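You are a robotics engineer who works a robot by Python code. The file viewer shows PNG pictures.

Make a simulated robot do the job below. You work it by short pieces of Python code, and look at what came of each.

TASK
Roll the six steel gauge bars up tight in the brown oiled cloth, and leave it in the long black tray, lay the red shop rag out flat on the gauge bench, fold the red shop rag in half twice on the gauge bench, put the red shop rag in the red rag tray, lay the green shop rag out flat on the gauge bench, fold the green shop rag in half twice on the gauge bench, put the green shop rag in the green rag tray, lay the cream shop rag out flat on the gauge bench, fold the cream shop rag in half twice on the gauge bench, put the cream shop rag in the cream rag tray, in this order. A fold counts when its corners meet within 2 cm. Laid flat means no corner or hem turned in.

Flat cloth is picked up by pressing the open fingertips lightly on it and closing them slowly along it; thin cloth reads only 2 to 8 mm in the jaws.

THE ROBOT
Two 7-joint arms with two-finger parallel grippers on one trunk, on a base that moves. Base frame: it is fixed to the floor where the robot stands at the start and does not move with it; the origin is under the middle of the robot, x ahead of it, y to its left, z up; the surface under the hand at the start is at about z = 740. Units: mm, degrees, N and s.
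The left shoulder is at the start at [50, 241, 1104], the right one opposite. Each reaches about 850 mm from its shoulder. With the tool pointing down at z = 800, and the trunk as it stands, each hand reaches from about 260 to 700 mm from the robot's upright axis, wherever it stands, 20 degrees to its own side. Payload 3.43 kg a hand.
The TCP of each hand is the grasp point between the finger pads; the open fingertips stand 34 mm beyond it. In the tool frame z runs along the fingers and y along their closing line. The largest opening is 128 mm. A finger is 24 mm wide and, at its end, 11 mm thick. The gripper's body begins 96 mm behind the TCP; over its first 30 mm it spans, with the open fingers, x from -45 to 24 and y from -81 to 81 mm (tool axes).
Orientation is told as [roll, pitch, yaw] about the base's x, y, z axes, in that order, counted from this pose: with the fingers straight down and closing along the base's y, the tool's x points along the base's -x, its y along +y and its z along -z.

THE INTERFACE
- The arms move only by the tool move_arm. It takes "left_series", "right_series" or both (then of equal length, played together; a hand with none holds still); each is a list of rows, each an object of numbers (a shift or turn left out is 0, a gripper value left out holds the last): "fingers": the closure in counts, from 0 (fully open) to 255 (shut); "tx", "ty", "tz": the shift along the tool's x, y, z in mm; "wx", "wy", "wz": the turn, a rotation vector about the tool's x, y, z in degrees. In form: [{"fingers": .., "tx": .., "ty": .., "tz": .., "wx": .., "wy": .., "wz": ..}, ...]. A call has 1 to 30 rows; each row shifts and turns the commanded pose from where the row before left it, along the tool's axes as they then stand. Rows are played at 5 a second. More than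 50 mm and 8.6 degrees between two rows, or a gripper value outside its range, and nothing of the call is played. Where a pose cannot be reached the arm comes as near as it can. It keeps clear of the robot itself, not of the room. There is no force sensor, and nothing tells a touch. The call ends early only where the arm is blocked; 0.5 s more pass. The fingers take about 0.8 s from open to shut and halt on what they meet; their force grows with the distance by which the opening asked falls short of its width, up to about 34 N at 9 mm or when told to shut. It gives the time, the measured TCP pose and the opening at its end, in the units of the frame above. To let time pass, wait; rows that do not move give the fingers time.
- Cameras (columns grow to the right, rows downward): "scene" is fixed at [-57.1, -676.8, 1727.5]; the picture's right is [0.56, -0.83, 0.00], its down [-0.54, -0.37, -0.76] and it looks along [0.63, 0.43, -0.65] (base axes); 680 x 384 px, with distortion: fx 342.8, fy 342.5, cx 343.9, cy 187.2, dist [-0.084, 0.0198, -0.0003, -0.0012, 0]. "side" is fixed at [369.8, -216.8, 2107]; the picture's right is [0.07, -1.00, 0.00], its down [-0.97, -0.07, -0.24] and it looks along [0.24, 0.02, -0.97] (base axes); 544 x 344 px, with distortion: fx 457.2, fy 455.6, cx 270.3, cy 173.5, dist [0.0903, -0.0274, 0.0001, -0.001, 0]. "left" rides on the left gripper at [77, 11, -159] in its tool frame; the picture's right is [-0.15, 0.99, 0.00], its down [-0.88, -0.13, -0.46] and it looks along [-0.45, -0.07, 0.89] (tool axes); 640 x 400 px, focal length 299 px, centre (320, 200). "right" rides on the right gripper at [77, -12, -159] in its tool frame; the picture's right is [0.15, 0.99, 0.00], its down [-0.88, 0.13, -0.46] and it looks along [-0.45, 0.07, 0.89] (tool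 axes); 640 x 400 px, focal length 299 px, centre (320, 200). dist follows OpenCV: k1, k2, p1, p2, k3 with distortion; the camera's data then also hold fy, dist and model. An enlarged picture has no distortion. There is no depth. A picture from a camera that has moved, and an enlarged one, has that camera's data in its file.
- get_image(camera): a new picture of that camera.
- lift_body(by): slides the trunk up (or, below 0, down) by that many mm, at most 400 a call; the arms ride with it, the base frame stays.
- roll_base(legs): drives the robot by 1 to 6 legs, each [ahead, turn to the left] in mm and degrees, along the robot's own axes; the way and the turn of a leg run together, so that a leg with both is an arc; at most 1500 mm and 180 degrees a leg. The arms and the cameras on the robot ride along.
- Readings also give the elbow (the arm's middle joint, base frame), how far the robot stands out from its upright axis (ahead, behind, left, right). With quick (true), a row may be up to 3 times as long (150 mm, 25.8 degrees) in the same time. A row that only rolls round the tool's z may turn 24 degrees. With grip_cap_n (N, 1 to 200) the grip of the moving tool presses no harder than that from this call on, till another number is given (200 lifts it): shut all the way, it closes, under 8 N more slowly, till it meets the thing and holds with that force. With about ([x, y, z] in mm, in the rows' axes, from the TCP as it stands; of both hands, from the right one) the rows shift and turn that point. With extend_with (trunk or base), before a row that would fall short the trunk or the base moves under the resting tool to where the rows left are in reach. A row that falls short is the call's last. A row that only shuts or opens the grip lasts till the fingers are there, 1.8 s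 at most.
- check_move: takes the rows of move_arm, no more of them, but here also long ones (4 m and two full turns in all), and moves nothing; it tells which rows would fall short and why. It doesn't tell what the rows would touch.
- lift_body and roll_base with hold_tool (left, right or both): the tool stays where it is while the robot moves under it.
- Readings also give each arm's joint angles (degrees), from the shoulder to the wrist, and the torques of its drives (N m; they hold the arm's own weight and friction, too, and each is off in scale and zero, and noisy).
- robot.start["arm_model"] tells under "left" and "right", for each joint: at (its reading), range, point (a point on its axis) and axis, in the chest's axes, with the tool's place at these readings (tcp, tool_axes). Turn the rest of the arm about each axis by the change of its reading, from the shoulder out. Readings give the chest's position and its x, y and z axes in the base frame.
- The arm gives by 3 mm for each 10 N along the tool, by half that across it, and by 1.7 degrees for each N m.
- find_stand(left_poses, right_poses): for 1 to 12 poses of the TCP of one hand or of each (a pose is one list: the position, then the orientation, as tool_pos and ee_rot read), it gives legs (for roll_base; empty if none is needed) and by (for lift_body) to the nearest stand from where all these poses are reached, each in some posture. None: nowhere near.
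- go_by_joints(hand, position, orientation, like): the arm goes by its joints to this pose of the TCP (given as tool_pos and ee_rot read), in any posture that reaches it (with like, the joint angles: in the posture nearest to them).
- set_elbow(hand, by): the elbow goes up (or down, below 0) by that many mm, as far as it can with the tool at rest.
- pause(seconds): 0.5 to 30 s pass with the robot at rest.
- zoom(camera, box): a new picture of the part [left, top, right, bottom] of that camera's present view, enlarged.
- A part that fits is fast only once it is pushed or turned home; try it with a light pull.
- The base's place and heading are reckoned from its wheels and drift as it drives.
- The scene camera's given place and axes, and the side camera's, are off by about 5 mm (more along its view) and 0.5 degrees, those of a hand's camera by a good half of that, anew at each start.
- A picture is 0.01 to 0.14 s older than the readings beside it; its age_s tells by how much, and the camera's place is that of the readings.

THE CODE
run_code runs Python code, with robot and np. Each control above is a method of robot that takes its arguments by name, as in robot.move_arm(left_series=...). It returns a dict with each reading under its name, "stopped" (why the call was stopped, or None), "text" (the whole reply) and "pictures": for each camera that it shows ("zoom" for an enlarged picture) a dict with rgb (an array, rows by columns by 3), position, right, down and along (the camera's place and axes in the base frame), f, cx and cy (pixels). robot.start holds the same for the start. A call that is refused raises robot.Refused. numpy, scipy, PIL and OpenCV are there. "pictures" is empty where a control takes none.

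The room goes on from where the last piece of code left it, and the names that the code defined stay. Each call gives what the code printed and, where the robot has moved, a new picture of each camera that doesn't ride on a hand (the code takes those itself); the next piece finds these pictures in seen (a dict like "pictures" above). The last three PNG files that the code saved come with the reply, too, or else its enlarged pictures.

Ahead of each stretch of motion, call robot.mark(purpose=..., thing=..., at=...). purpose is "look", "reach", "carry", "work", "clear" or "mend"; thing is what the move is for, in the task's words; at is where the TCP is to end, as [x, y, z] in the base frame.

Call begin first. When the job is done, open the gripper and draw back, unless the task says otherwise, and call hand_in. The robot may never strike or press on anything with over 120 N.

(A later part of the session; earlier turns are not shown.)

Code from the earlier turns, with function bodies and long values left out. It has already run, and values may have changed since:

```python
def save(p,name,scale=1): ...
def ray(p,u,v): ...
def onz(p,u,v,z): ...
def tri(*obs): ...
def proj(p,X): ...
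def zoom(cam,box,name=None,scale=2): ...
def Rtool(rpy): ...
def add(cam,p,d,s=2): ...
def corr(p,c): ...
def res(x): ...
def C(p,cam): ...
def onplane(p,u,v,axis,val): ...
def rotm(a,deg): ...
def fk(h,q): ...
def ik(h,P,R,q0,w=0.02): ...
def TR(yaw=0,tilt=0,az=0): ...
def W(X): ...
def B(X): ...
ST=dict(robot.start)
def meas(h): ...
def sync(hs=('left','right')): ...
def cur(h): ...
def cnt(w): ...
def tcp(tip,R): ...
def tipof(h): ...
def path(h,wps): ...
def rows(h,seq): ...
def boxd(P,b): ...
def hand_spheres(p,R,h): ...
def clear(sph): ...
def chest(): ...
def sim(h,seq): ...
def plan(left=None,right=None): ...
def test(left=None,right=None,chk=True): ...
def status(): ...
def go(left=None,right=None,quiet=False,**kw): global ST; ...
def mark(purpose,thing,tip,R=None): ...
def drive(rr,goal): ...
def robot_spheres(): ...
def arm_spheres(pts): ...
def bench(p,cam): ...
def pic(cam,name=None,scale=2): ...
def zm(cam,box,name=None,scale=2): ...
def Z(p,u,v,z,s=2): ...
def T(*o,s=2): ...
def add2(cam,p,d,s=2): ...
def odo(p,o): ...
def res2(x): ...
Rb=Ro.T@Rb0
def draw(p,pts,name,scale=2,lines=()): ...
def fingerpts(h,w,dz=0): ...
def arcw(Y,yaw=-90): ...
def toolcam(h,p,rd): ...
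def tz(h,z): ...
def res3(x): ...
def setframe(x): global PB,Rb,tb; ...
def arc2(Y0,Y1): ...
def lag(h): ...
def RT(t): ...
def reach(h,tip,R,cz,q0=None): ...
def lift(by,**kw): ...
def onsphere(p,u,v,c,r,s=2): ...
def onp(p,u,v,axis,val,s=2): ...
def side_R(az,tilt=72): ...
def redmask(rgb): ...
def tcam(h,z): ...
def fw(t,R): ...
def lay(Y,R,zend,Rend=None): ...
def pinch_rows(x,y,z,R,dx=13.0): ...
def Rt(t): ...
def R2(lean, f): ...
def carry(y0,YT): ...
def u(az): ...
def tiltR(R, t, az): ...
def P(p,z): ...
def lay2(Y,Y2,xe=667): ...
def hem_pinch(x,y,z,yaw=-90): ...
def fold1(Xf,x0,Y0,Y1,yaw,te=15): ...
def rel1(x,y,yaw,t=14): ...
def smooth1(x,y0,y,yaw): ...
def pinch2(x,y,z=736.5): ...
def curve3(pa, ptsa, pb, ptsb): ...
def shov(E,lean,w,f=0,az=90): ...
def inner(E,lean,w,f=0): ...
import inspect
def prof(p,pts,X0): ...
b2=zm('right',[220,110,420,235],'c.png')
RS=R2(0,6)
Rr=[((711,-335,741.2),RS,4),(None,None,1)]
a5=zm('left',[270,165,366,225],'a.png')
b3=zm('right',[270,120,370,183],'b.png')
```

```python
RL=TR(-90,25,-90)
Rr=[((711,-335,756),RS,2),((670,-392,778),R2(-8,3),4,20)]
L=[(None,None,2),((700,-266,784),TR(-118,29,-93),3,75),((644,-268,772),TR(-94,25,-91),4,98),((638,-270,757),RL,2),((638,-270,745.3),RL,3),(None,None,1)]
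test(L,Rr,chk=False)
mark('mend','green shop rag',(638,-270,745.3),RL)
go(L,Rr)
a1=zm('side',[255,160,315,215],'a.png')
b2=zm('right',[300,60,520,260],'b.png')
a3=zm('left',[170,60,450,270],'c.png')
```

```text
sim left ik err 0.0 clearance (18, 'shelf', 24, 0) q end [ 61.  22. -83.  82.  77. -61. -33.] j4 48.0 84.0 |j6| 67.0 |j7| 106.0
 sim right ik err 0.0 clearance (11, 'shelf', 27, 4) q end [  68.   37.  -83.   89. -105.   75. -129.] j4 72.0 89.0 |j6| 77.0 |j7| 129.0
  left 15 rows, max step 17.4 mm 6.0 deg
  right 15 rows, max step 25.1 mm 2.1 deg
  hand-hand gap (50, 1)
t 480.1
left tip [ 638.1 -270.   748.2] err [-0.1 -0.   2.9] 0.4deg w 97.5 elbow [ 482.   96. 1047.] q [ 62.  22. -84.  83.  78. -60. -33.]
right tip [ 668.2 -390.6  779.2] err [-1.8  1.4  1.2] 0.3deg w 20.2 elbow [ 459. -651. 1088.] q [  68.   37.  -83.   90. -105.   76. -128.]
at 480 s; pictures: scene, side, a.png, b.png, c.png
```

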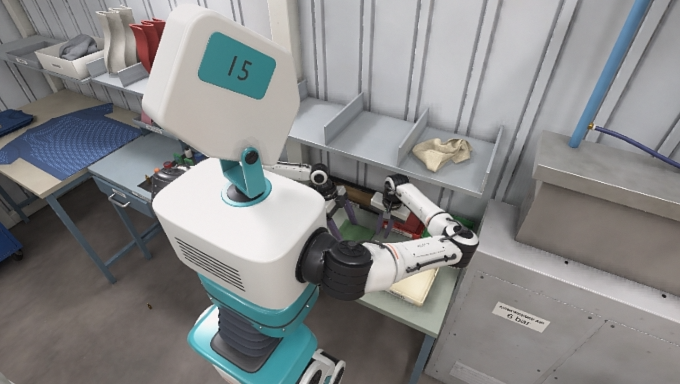

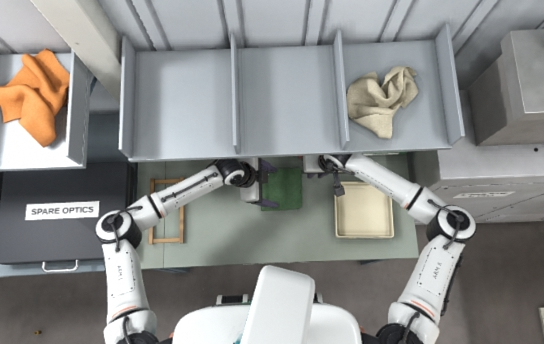

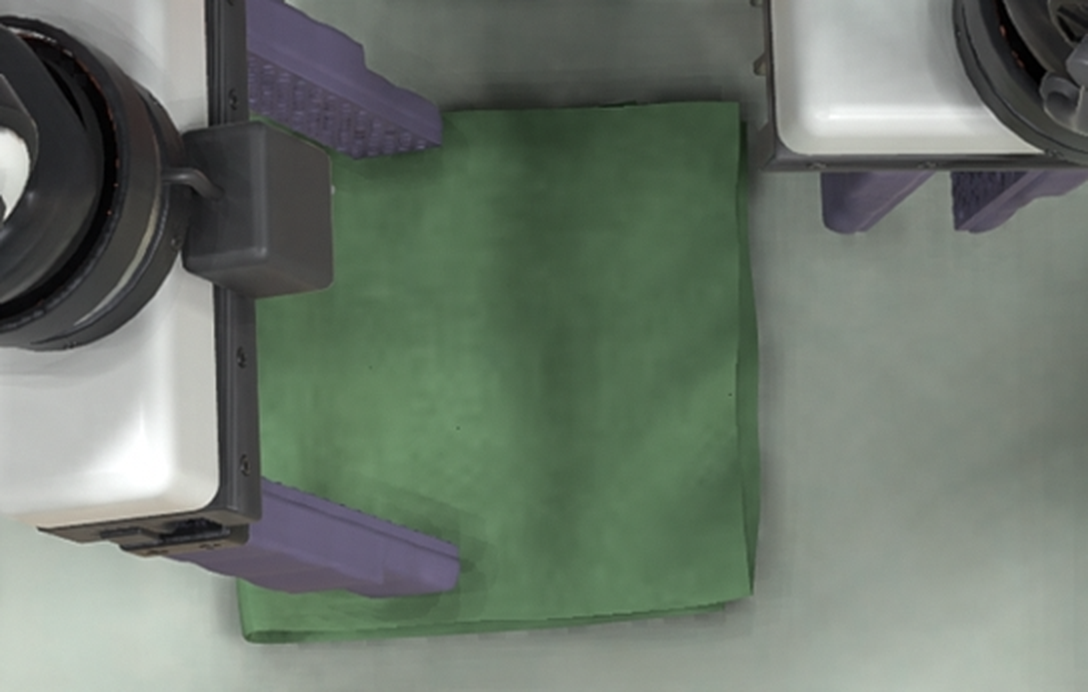

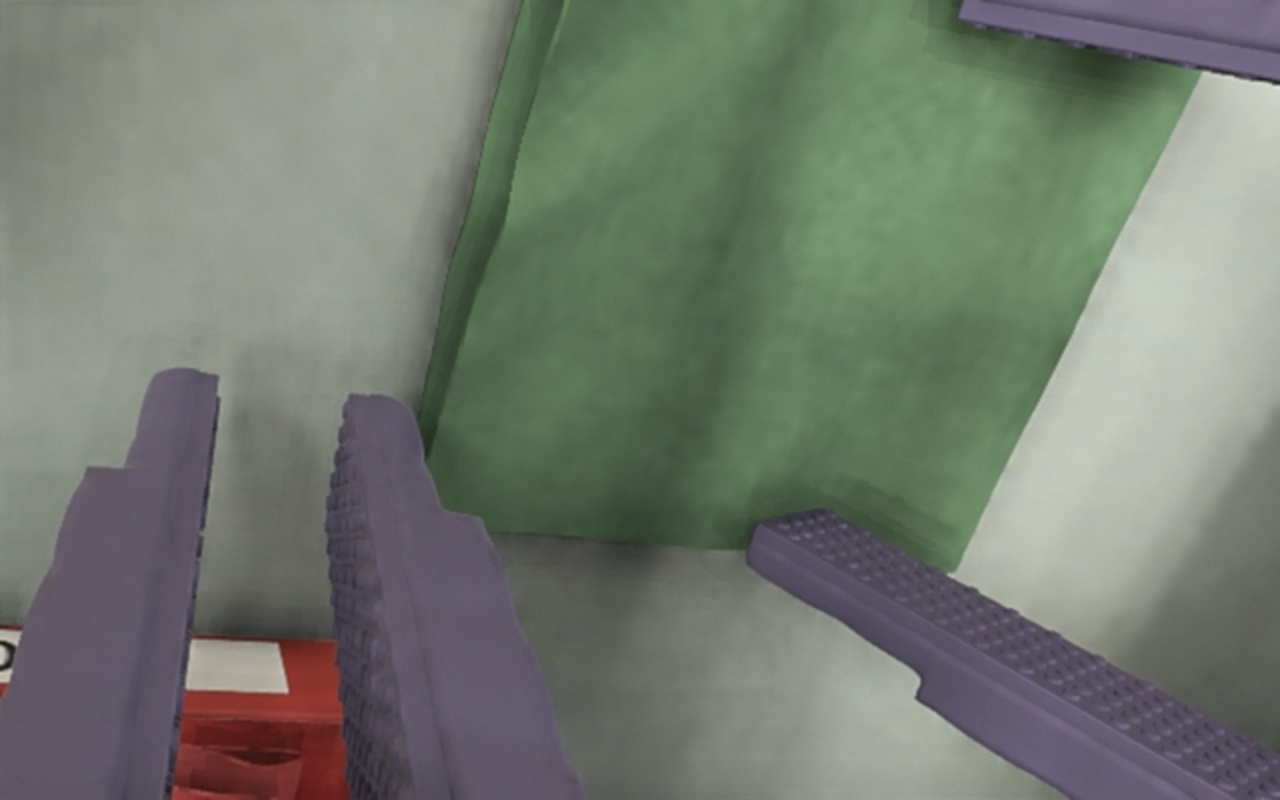

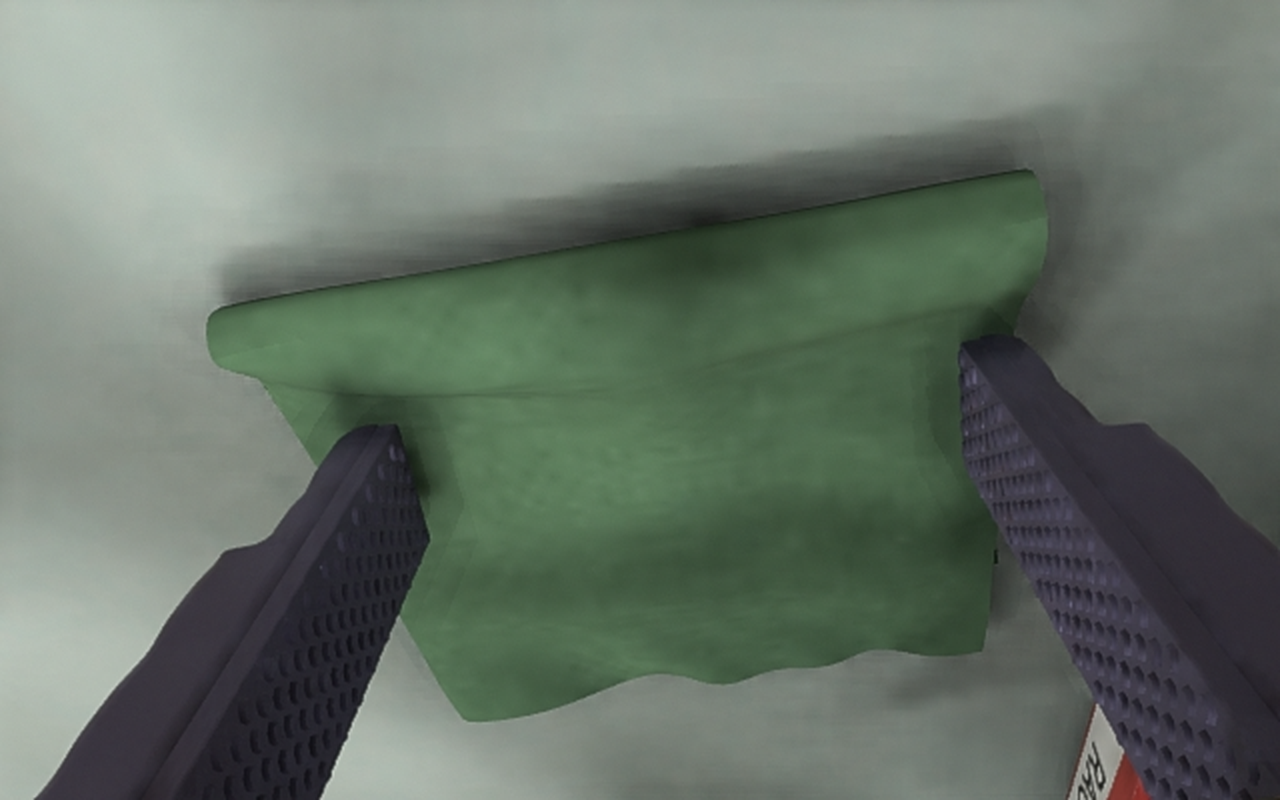

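```python
print('c2',Z(a1,636,103,746).round(1),'c3',Z(a1,747,122,744).round(1),'c4',Z(a1,738,101,750).round(1),'nU',Z(a1,751,594,753).round(1),'nL',Z(a1,724,609,748).round(1))
L=[((637.5,-256,745.6),TR(-89,25,-89),6),(None,None,2)]
mark('mend','green shop rag',(637.5,-256,745.6),TR(-89,25,-89))
go(L,None)
a1=zm('side',[255,160,315,215],'a.png')
a8=zm('side',[285,163,303,178],'b.png')
a3=zm('left',[170,60,450,270],'c.png')
```

```text
c2 [ 700.7 -329.8  746. ] c3 [ 695.4 -357.2  744. ] c4 [ 699.3 -354.8  750. ] nU [ 575.4 -351.3  753. ] nL [ 572.8 -344.9  748. ]
t 481.8
left tip [ 637.7 -257.   749.2] err [ 0.2 -1.   3.6] 0.1deg w 97.7 elbow [ 478.  107. 1044.] q [ 62.  24. -84.  85.  78. -60. -32.]
right tip [ 668.4 -390.9  778.9] err [-1.6  1.2  0.9] 0.3deg w 20.2 elbow [ 459. -651. 1088.] q [  68.   37.  -83.   90. -105.   76. -128.]
at 482 s; pictures: scene, side, a.png, b.png, c.png
```

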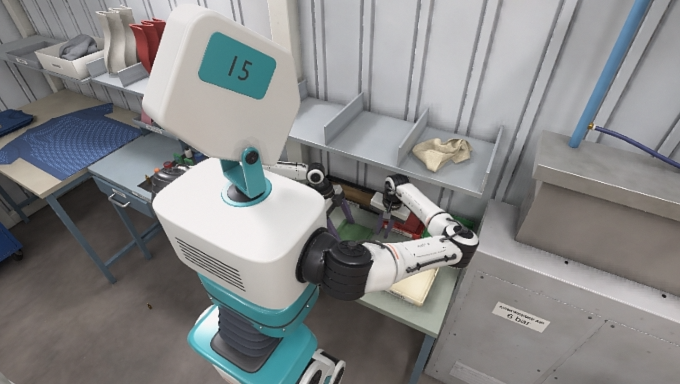

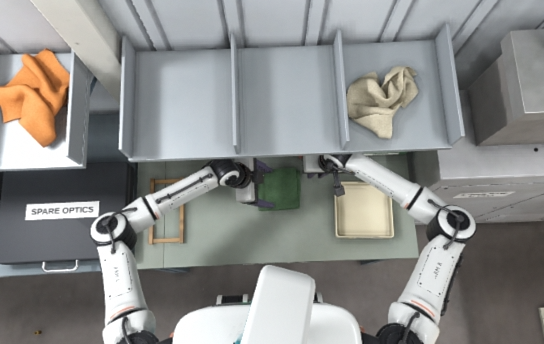

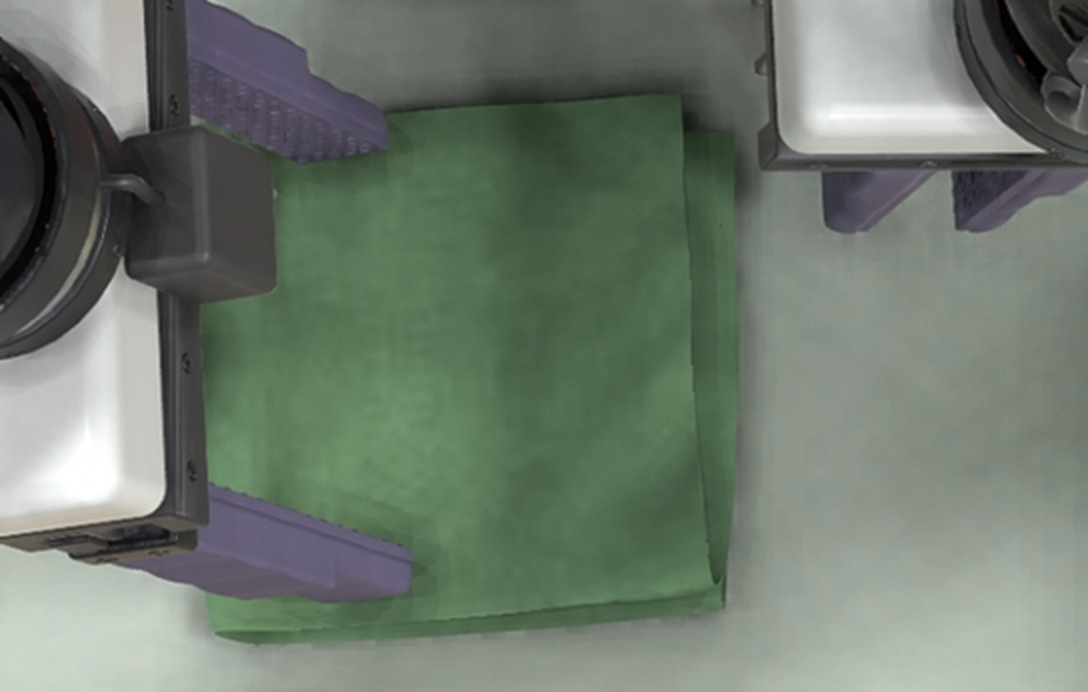

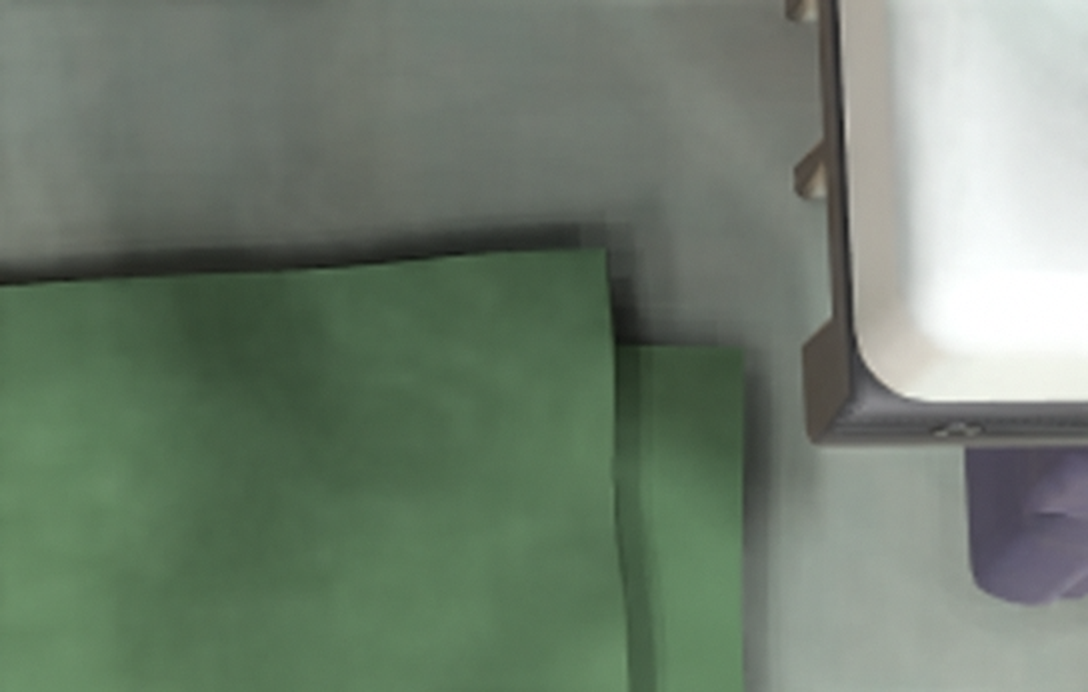

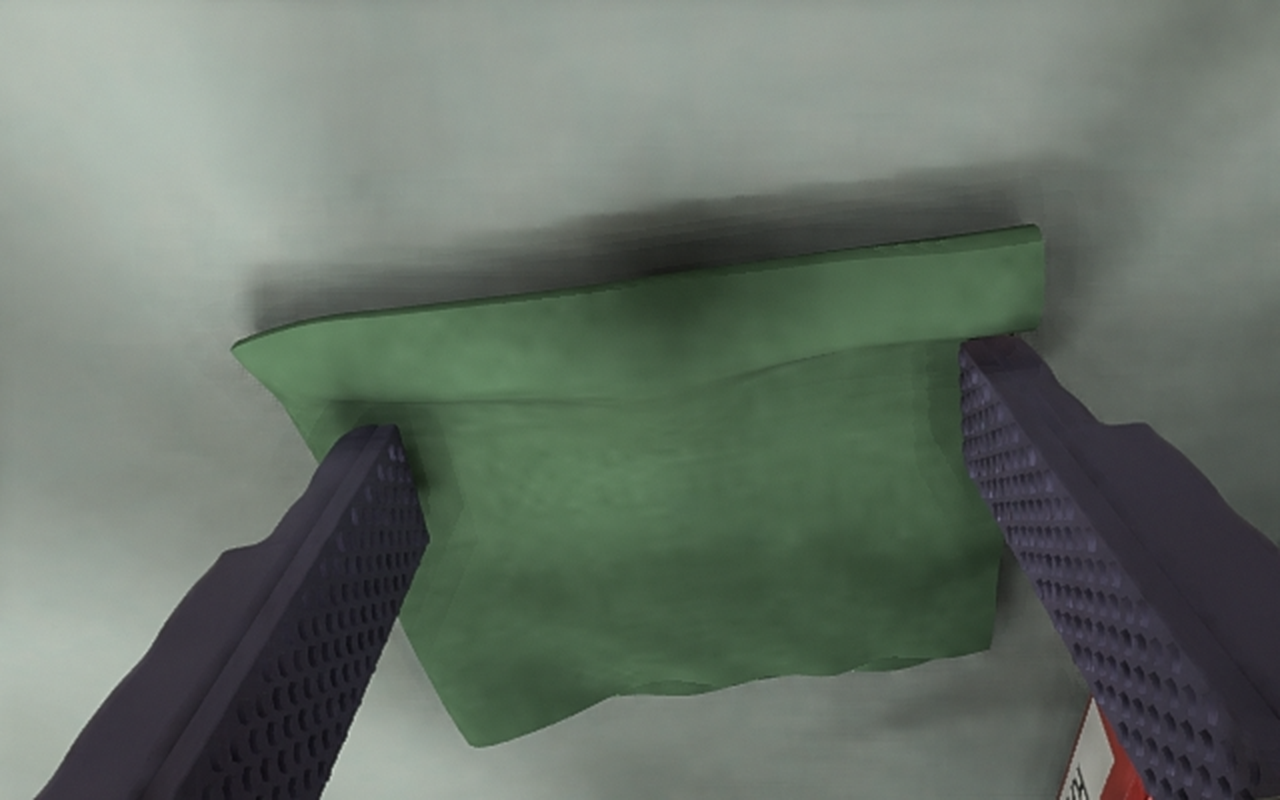

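```python
b1=pic('right','a.png')
b4=zm('right',[320,20,480,220],'b.png')
a2=zm('scene',[335,212,385,252],'c.png')
```

```text
at 482 s; pictures: a.png, b.png, c.png
```

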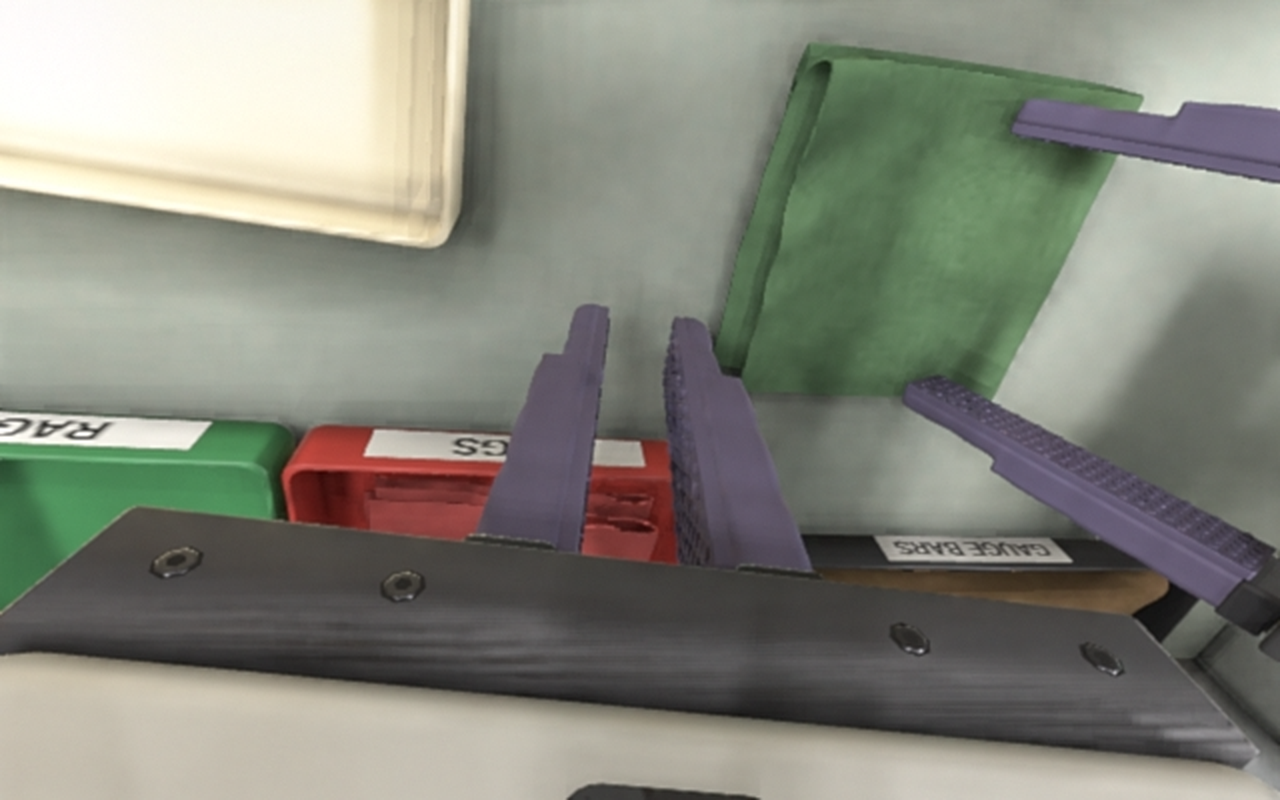

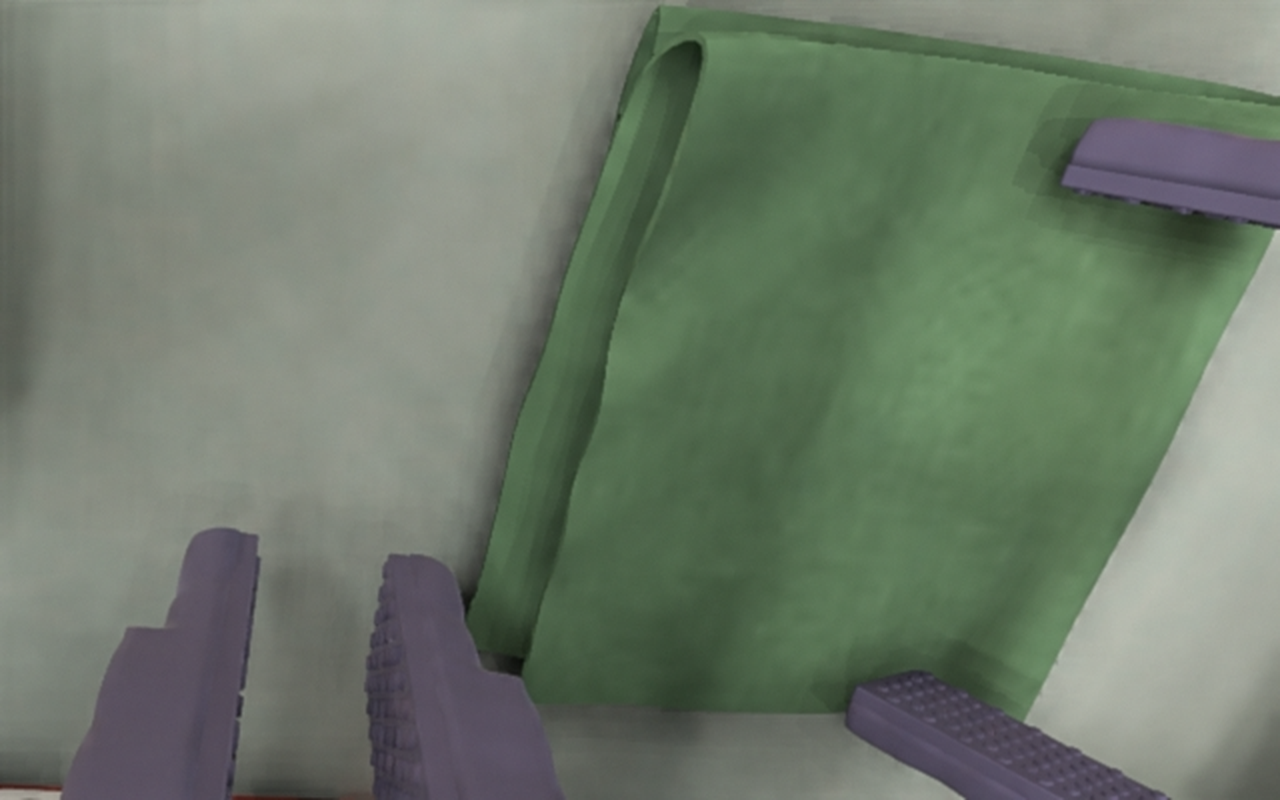

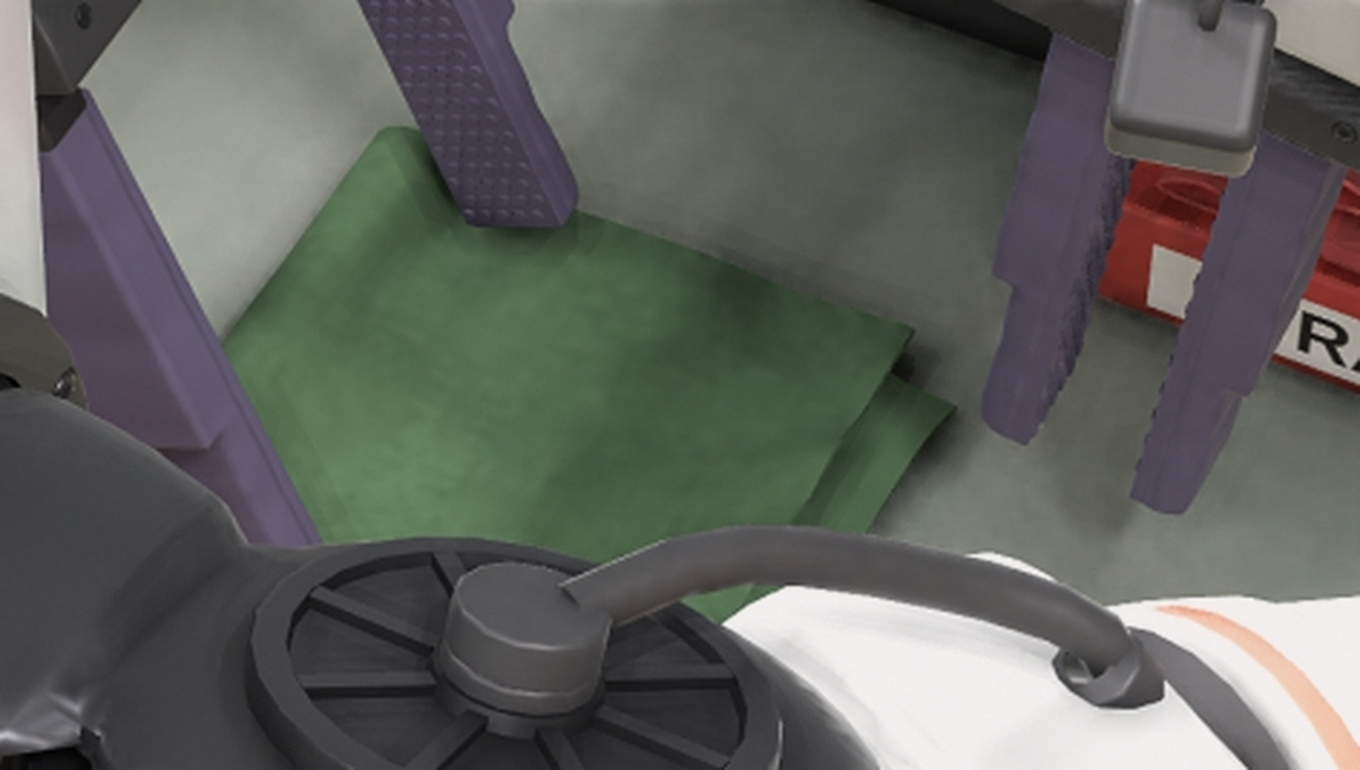

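```python
print('layer3 hem');curve3(b4,[(620,120),(575,245),(540,360),(513,440),(495,520),(478,595)],a1,[(722,570),(732,520),(737,440),(739,380),(737,300),(735,220),(733,131)])
print('layer4 hem');curve3(b4,[(700,70),(660,200),(620,310),(600,410),(570,500),(545,590),(524,690)],a1,[(712,578),(703,510),(696,440),(692,340),(688,220),(681,96)])
print('c3',T((a1,733,131),(a2,957,407)),'c4',T((a1,681,96),(a2,914,328)))
```

```text
layer3 hem
(620, 120) [ 590.6 -346.9  747.9] [0.1 0.1]
(575, 245) [ 610.8 -349.8  748.9] [0.1 0.1]
(540, 360) [ 630.6 -351.4  749.6] [0. 0.]
(513, 440) [ 646.3 -352.   747.1] [0.1 0.1]
(495, 520) [ 661.9 -352.4  748.6] [0.1 0.1]
(478, 595) [ 677.5 -352.8  749.9] [0. 0.]
layer4 hem
(700, 70) [ 581.7 -341.2  761.4] [0.1 0.1]
(660, 200) [ 600.8 -340.2  757.1] [0.1 0.1]
(620, 310) [ 619.9 -340.   752.4] [0.2 0.2]
(600, 410) [ 636.9 -340.   755.3] [0.1 0.1]
(570, 500) [ 654.8 -340.5  753.6] [0. 0.]
(545, 590) [ 673.8 -340.7  753.5] [0.1 0.1]
(524, 690) [ 695.5 -340.4  755.6] [0.2 0.2]
c3 (array([ 694. , -353.9,  741.1]), array([0.1, 0.1])) c4 (array([ 700.8, -340.8,  750.9]), array([0., 0.]))
at 482 s; pictures: none, as the robot has not moved
```

```python
E=(668,-336.5,740.3)
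L=[((637.5,-268.5,746.2),RL,4),((637.5,-268.5,762),RL,2),((648,-305,780),TR(-50,12,-70),5,60),(*inner((668,-336.5,768),-5,32,2),7,32),(*inner((668,-336.5,756),-5,32,2),2)]
Rr=[(None,None,4),((652,-475,798),R2(-38,5),8,12)]
test(L,Rr)
```

```text
sim left ik err 1.0 clearance (15, 'shelf', 27, 15) q end [ 70. -23. -90.  31.  69. -82.  57.] j4 31.0 86.0 |j6| 85.0 |j7| 57.0
 sim right ik err 0.0 clearance (12, 'shelf', 27, 0) q end [  52.   59.  -68.   84.  -70.   62. -172.] j4 84.0 91.0 |j6| 75.0 |j7| 172.0
  left 20 rows, max step 12.0 mm 8.3 deg
  right 20 rows, max step 17.2 mm 3.8 deg
  hand-hand gap (57, 17)
   left hand would fall short: row 18, 19, 20 (row 18: the arm would meet the robot's body; short by 5.0 mm and 7.0 degrees; no clear posture reaches the last pose from here; it does with the base 100.0 mm ahead and 0.0 to the left; it does with the tool turned by [-15.0, -2.0, -1.0] degrees about the base axes; with extend_with the robot looks for a place from which the rows are in reach)
at 482 s; pictures: scene, side
```

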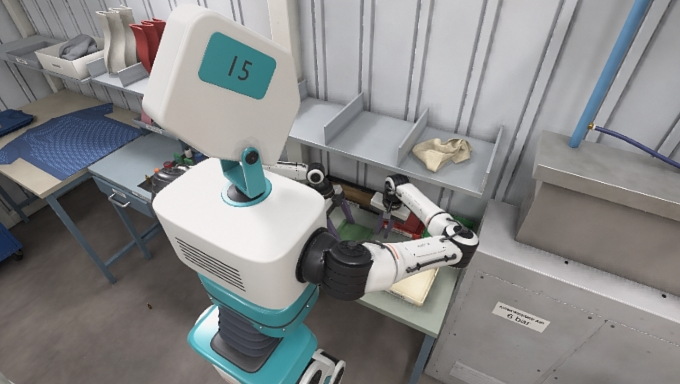

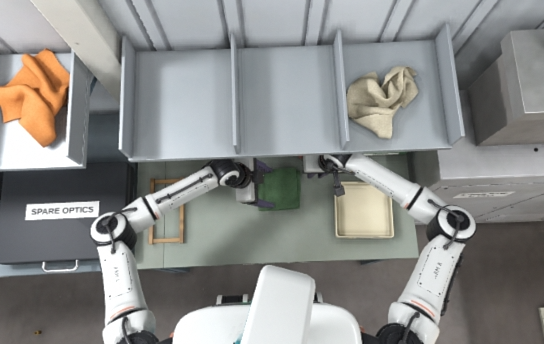

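```python
def chk(left=None,right=None):
    S,n=plan(left,right);Rw={h:rows(h,S[h]) for h in S}
    return robot.check_move(**{h+'_series':Rw[h][:30] for h in S})['text'][:330]
for X,f,ln in [(668,8,-5),(668,12,-5),(668,16,-5),(650,8,-5),(650,12,-5),(630,6,-5)]:
    L=[((637.5,-268.5,762),RL,2),((648,-305,780),TR(-50,12,-60),5,60),(*inner((X,-336.5,768),ln,32,f),8,32),(*inner((X,-336.5,742),ln,32,f),2)]
    print(X,f,chk(L))
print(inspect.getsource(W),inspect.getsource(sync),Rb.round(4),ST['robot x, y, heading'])
```

```text
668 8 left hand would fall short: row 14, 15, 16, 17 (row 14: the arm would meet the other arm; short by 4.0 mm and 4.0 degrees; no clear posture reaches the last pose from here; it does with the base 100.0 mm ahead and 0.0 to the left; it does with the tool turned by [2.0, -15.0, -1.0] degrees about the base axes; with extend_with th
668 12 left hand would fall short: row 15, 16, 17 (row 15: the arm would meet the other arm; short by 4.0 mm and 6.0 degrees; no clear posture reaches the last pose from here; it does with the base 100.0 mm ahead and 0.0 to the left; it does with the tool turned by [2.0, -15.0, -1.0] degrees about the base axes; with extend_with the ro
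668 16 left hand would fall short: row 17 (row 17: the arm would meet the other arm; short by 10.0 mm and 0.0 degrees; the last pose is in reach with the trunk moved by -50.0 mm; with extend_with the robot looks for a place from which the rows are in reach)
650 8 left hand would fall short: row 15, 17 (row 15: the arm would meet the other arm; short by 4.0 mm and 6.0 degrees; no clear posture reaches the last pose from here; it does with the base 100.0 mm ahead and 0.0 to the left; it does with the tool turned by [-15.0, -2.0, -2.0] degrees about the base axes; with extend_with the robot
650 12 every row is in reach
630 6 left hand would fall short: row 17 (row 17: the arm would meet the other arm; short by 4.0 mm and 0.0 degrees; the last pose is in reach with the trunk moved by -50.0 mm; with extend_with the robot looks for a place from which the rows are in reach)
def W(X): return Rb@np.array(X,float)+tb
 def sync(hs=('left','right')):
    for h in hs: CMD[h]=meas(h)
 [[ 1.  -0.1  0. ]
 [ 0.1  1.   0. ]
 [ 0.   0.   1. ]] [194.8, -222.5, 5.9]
at 482 s; pictures: scene, side
```

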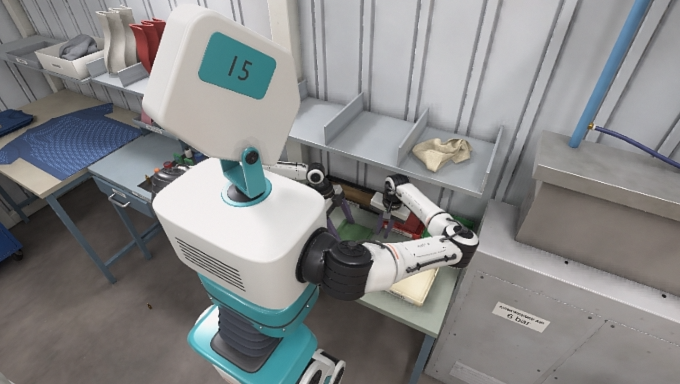

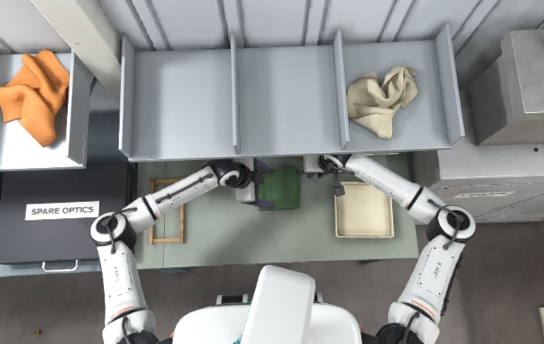

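```python
Rr=[((652,-480,798),R2(-30,5),7,12)]
for X,f,ln in [(668,4,-5),(668,7,-5),(668,10,-5),(660,5,-5),(660,8,-5),(650,4,-5),(650,6,-5)]:
    L=[((637.5,-268.5,762),RL,2),((648,-305,780),TR(-50,12,-60),5,60),(*inner((X,-336.5,768),ln,32,f),8,32),(*inner((X,-336.5,740),ln,32,f),2)]
    print(X,f,chk(L,Rr))
print(ST['trunk travel left (down, up)'])
```

```text
668 4 left hand would fall short: row 15, 16, 17 (row 15: the arm would meet the robot's body; short by 4.0 mm and 6.0 degrees; no clear posture reaches the last pose from here; it does with the base 100.0 mm ahead and 0.0 to the left; it does with the tool turned by [-30.0, -3.0, -2.0] degrees about the base axes; with extend_with th
668 7 left hand would fall short: row 15, 16, 17 (row 15: the arm would meet the robot's body; short by 3.0 mm and 4.0 degrees; no clear posture reaches the last pose from here; it does with the base 100.0 mm ahead and 0.0 to the left; it does with the tool turned by [2.0, -15.0, -1.0] degrees about the base axes; with extend_with the
668 10 left hand would fall short: row 16, 17 (row 16: the arm would meet the robot's body; short by 14.0 mm and 0.0 degrees; no clear posture reaches the last pose from here; it does with the base 100.0 mm ahead and 0.0 to the left; it does with the tool turned by [2.0, -15.0, -1.0] degrees about the base axes; with extend_with the ro
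660 5 left hand would fall short: row 15, 16, 17 (row 15: the arm would meet the robot's body; short by 3.0 mm and 4.0 degrees; no clear posture reaches the last pose from here; it does with the base 100.0 mm ahead and 0.0 to the left; it does with the tool turned by [2.0, -15.0, -1.0] degrees about the base axes; with extend_with the
660 8 left hand would fall short: row 16, 17 (row 16: the arm would meet the robot's body; short by 14.0 mm and 0.0 degrees; no clear posture reaches the last pose from here; it does with the base 100.0 mm ahead and 0.0 to the left; it does with the tool turned by [2.0, -15.0, -1.0] degrees about the base axes; with extend_with the ro
650 4 left hand would fall short: row 15, 16, 17 (row 15: the arm would meet the robot's body; short by 2.0 mm and 3.0 degrees; no clear posture reaches the last pose from here; it does with the base 100.0 mm ahead and 0.0 to the left; it does with the tool turned by [2.0, -15.0, -1.0] degrees about the base axes; with extend_with the
650 6 left hand would fall short: row 16, 17 (row 16: the arm would meet the robot's body; short by 14.0 mm and 0.0 degrees; no clear posture reaches the last pose from here; it does with the base 100.0 mm ahead and 0.0 to the left; it does with the tool turned by [2.0, -15.0, -1.0] degrees about the base axes; with extend_with the ro
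[-353.0, 48.0]
at 482 s; pictures: scene, side
```

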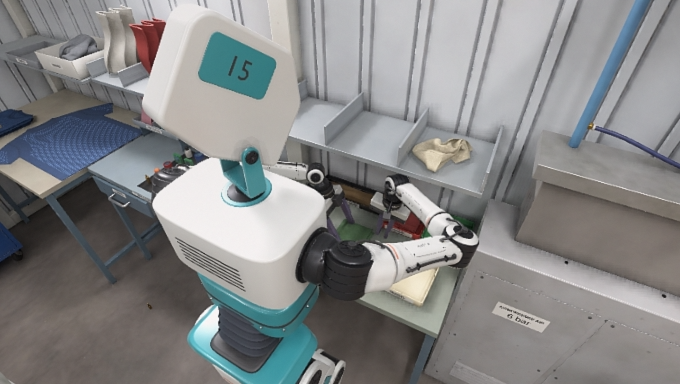

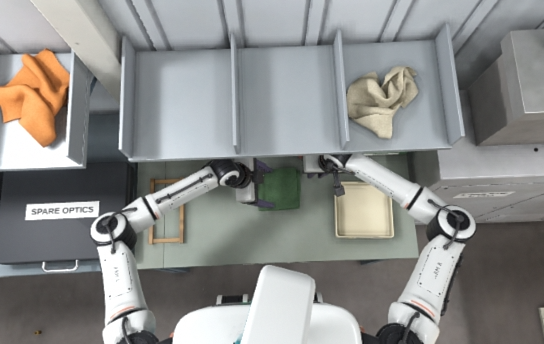

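```python
E=(656,-336.5,740.6)
L=[((637.5,-269.5,746.2),RL,4)]
Rr=[(*inner((657,-340,772),-6,30,1),4,30),(*inner((656,-336.5,756),-6,30,1),2),(*inner(E,-5,30,1),4),(None,None,1)]
test(L,Rr)
mark('mend','green shop rag',*inner(E,-5,30,1))
go(L,Rr)
a1=zm('side',[255,160,315,215],'a.png')
b2=zm('right',[220,110,420,235],'b.png')
a3=zm('left',[220,180,420,305],'c.png')
```

```text
sim left ik err 0.0 clearance (63, 'shelf', 27, 3) q end [ 62.  22. -84.  82.  78. -60. -33.] j4 82.0 84.0 |j6| 60.0 |j7| 33.0
 sim right ik err 0.0 clearance (12, 'shelf', 27, 0) q end [  66.   28.  -87.   84. -108.   75. -124.] j4 84.0 88.0 |j6| 78.0 |j7| 128.0
  left 11 rows, max step 4.2 mm 0.3 deg
  right 11 rows, max step 12.6 mm 0.7 deg
  hand-hand gap (38, 4)
   every row is in reach
t 484.1
left tip [ 638.  -268.4  749.2] err [0.2 0.9 3. ] 0.7deg w 97.8 elbow [ 486.   98. 1048.] q [ 63.  22. -86.  83.  78. -59. -32.]
right tip [ 656.7 -352.4  743.6] err [ 0.7 -1.   4.3] 0.3deg w 30.0 elbow [ 475. -611. 1069.] q [  66.   28.  -86.   84. -108.   76. -123.]
at 484 s; pictures: scene, side, a.png, b.png, c.png
```

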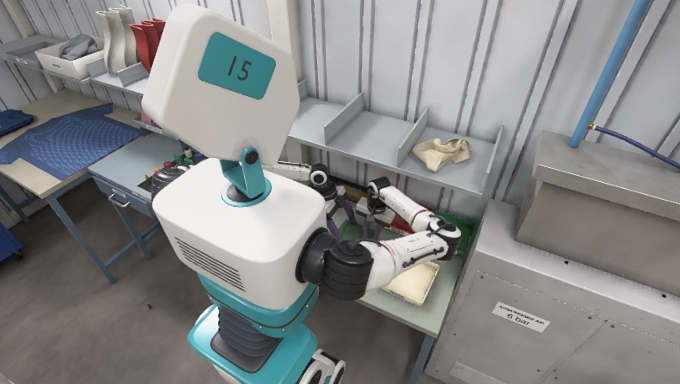

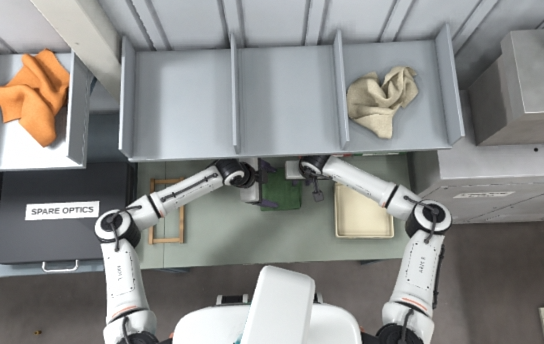

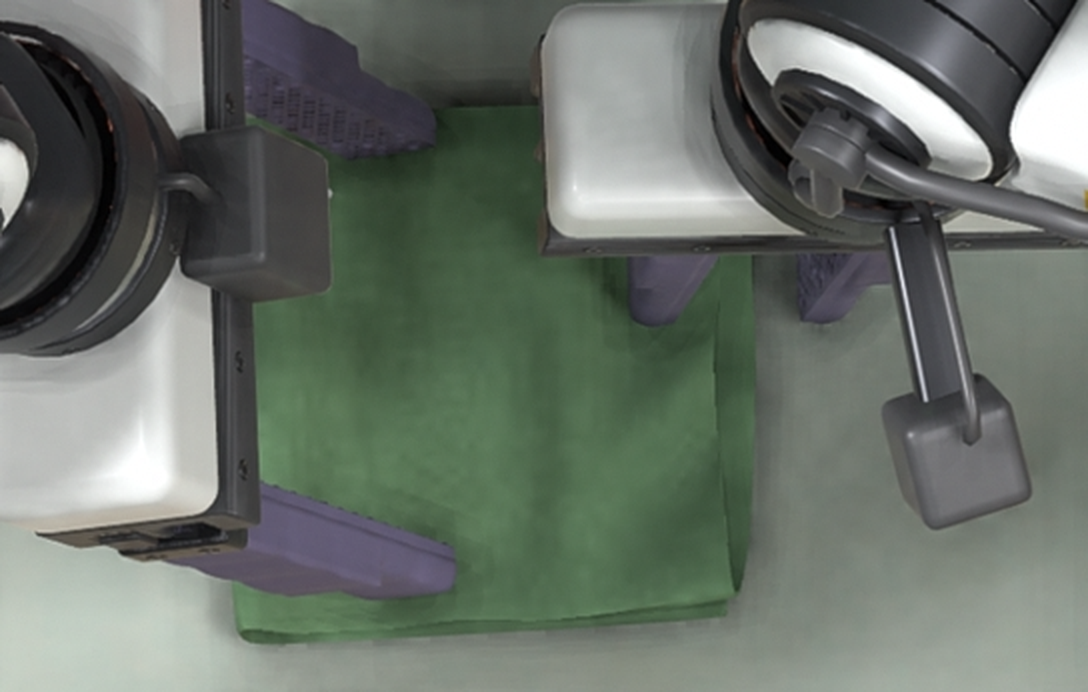

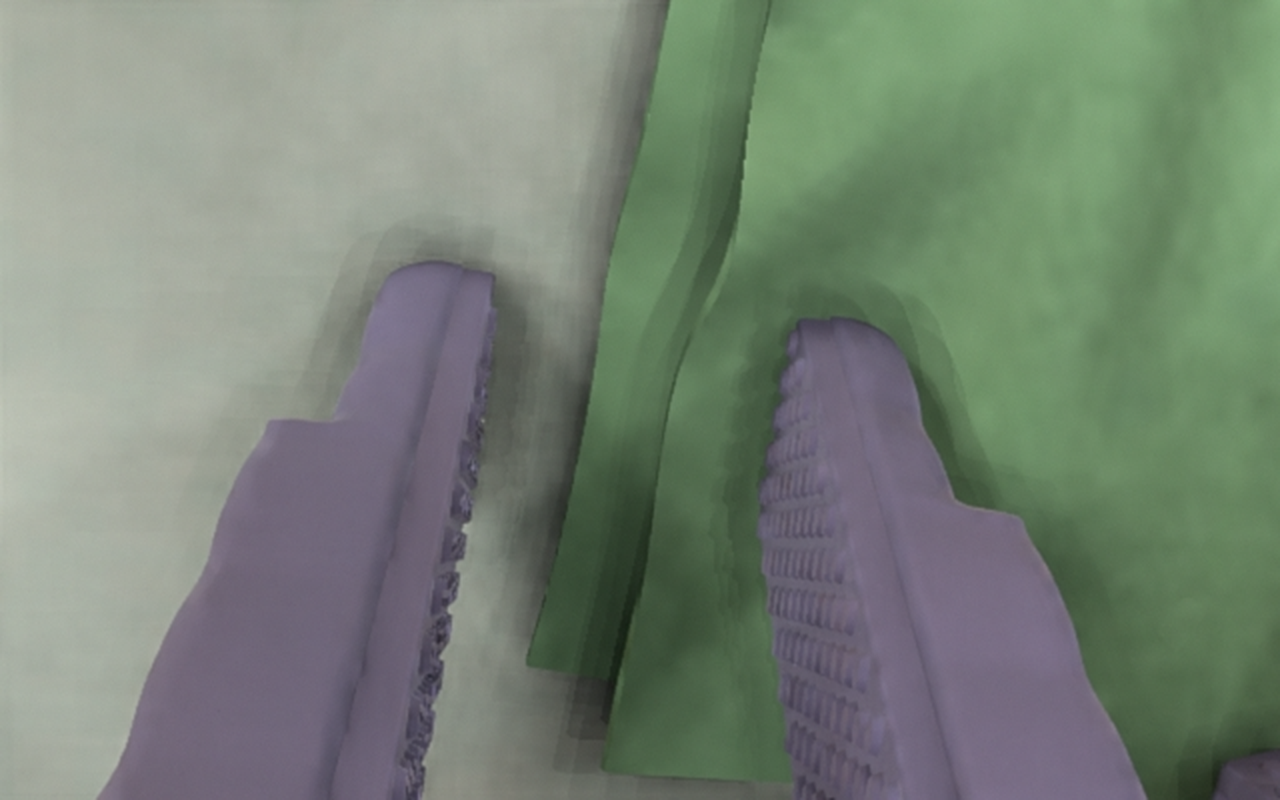

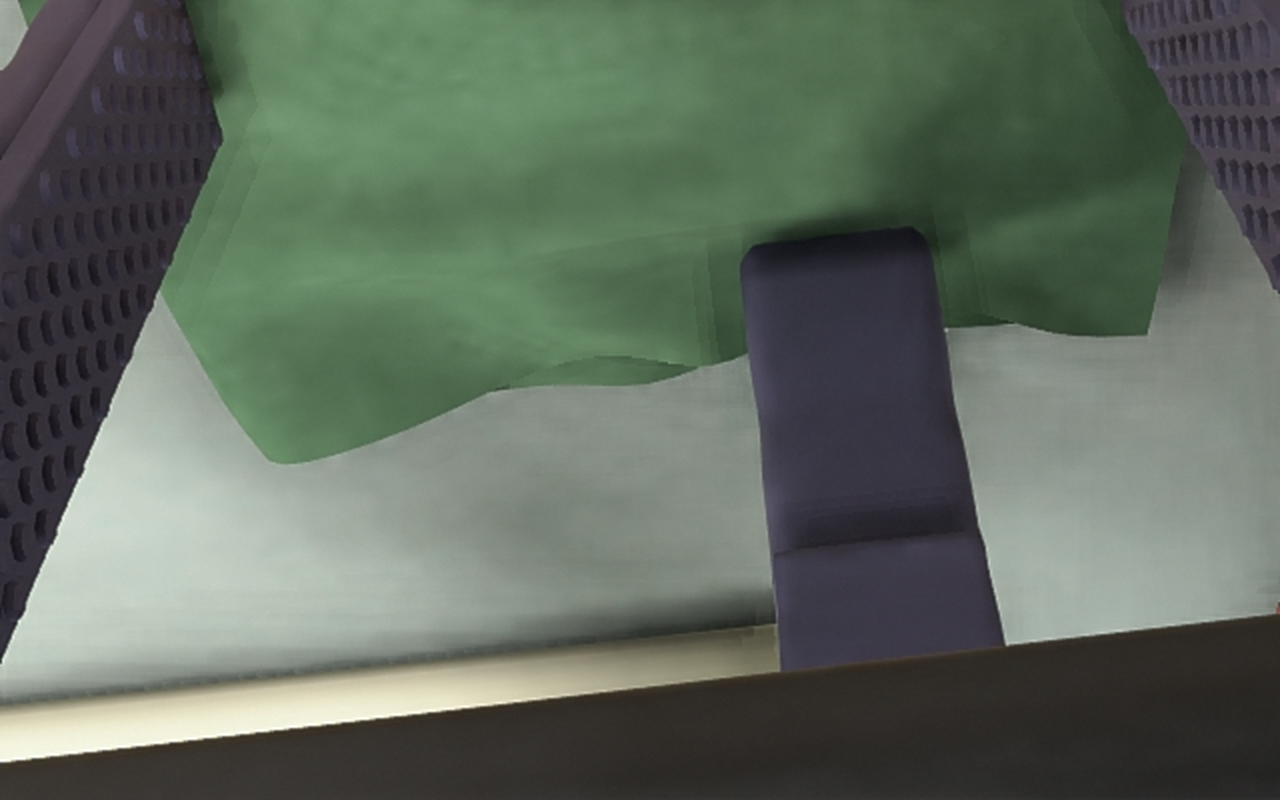

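```python
Rr=[(*inner(E,-6,30,1),1,26),(*inner(E,-7.5,26,1),1,22),(*inner(E,-9,22,1),1,18),(*inner(E,-10,18,1),1,14),(*inner(E,-9.5,14,1),1,14),(None,None,1)]
mark('mend','green shop rag',*inner(E,-9.5,14,1))
go(None,Rr)
b2=zm('right',[260,120,380,195],'b.png')
a3=zm('left',[280,200,400,275],'c.png')
```

```text
t 485.4
left tip [ 637.9 -268.6  749.2] err [0.1 0.7 3. ] 0.6deg w 97.8 elbow [ 486.   98. 1048.] q [ 63.  22. -86.  83.  78. -59. -32.]
right tip [ 656.  -345.6  742.8] err [ 0.1 -2.1  3.4] 0.4deg w 14.1 elbow [ 471. -622. 1063.] q [  65.   30.  -85.   85. -106.   73. -126.]
at 485 s; pictures: scene, side, b.png, c.png
```

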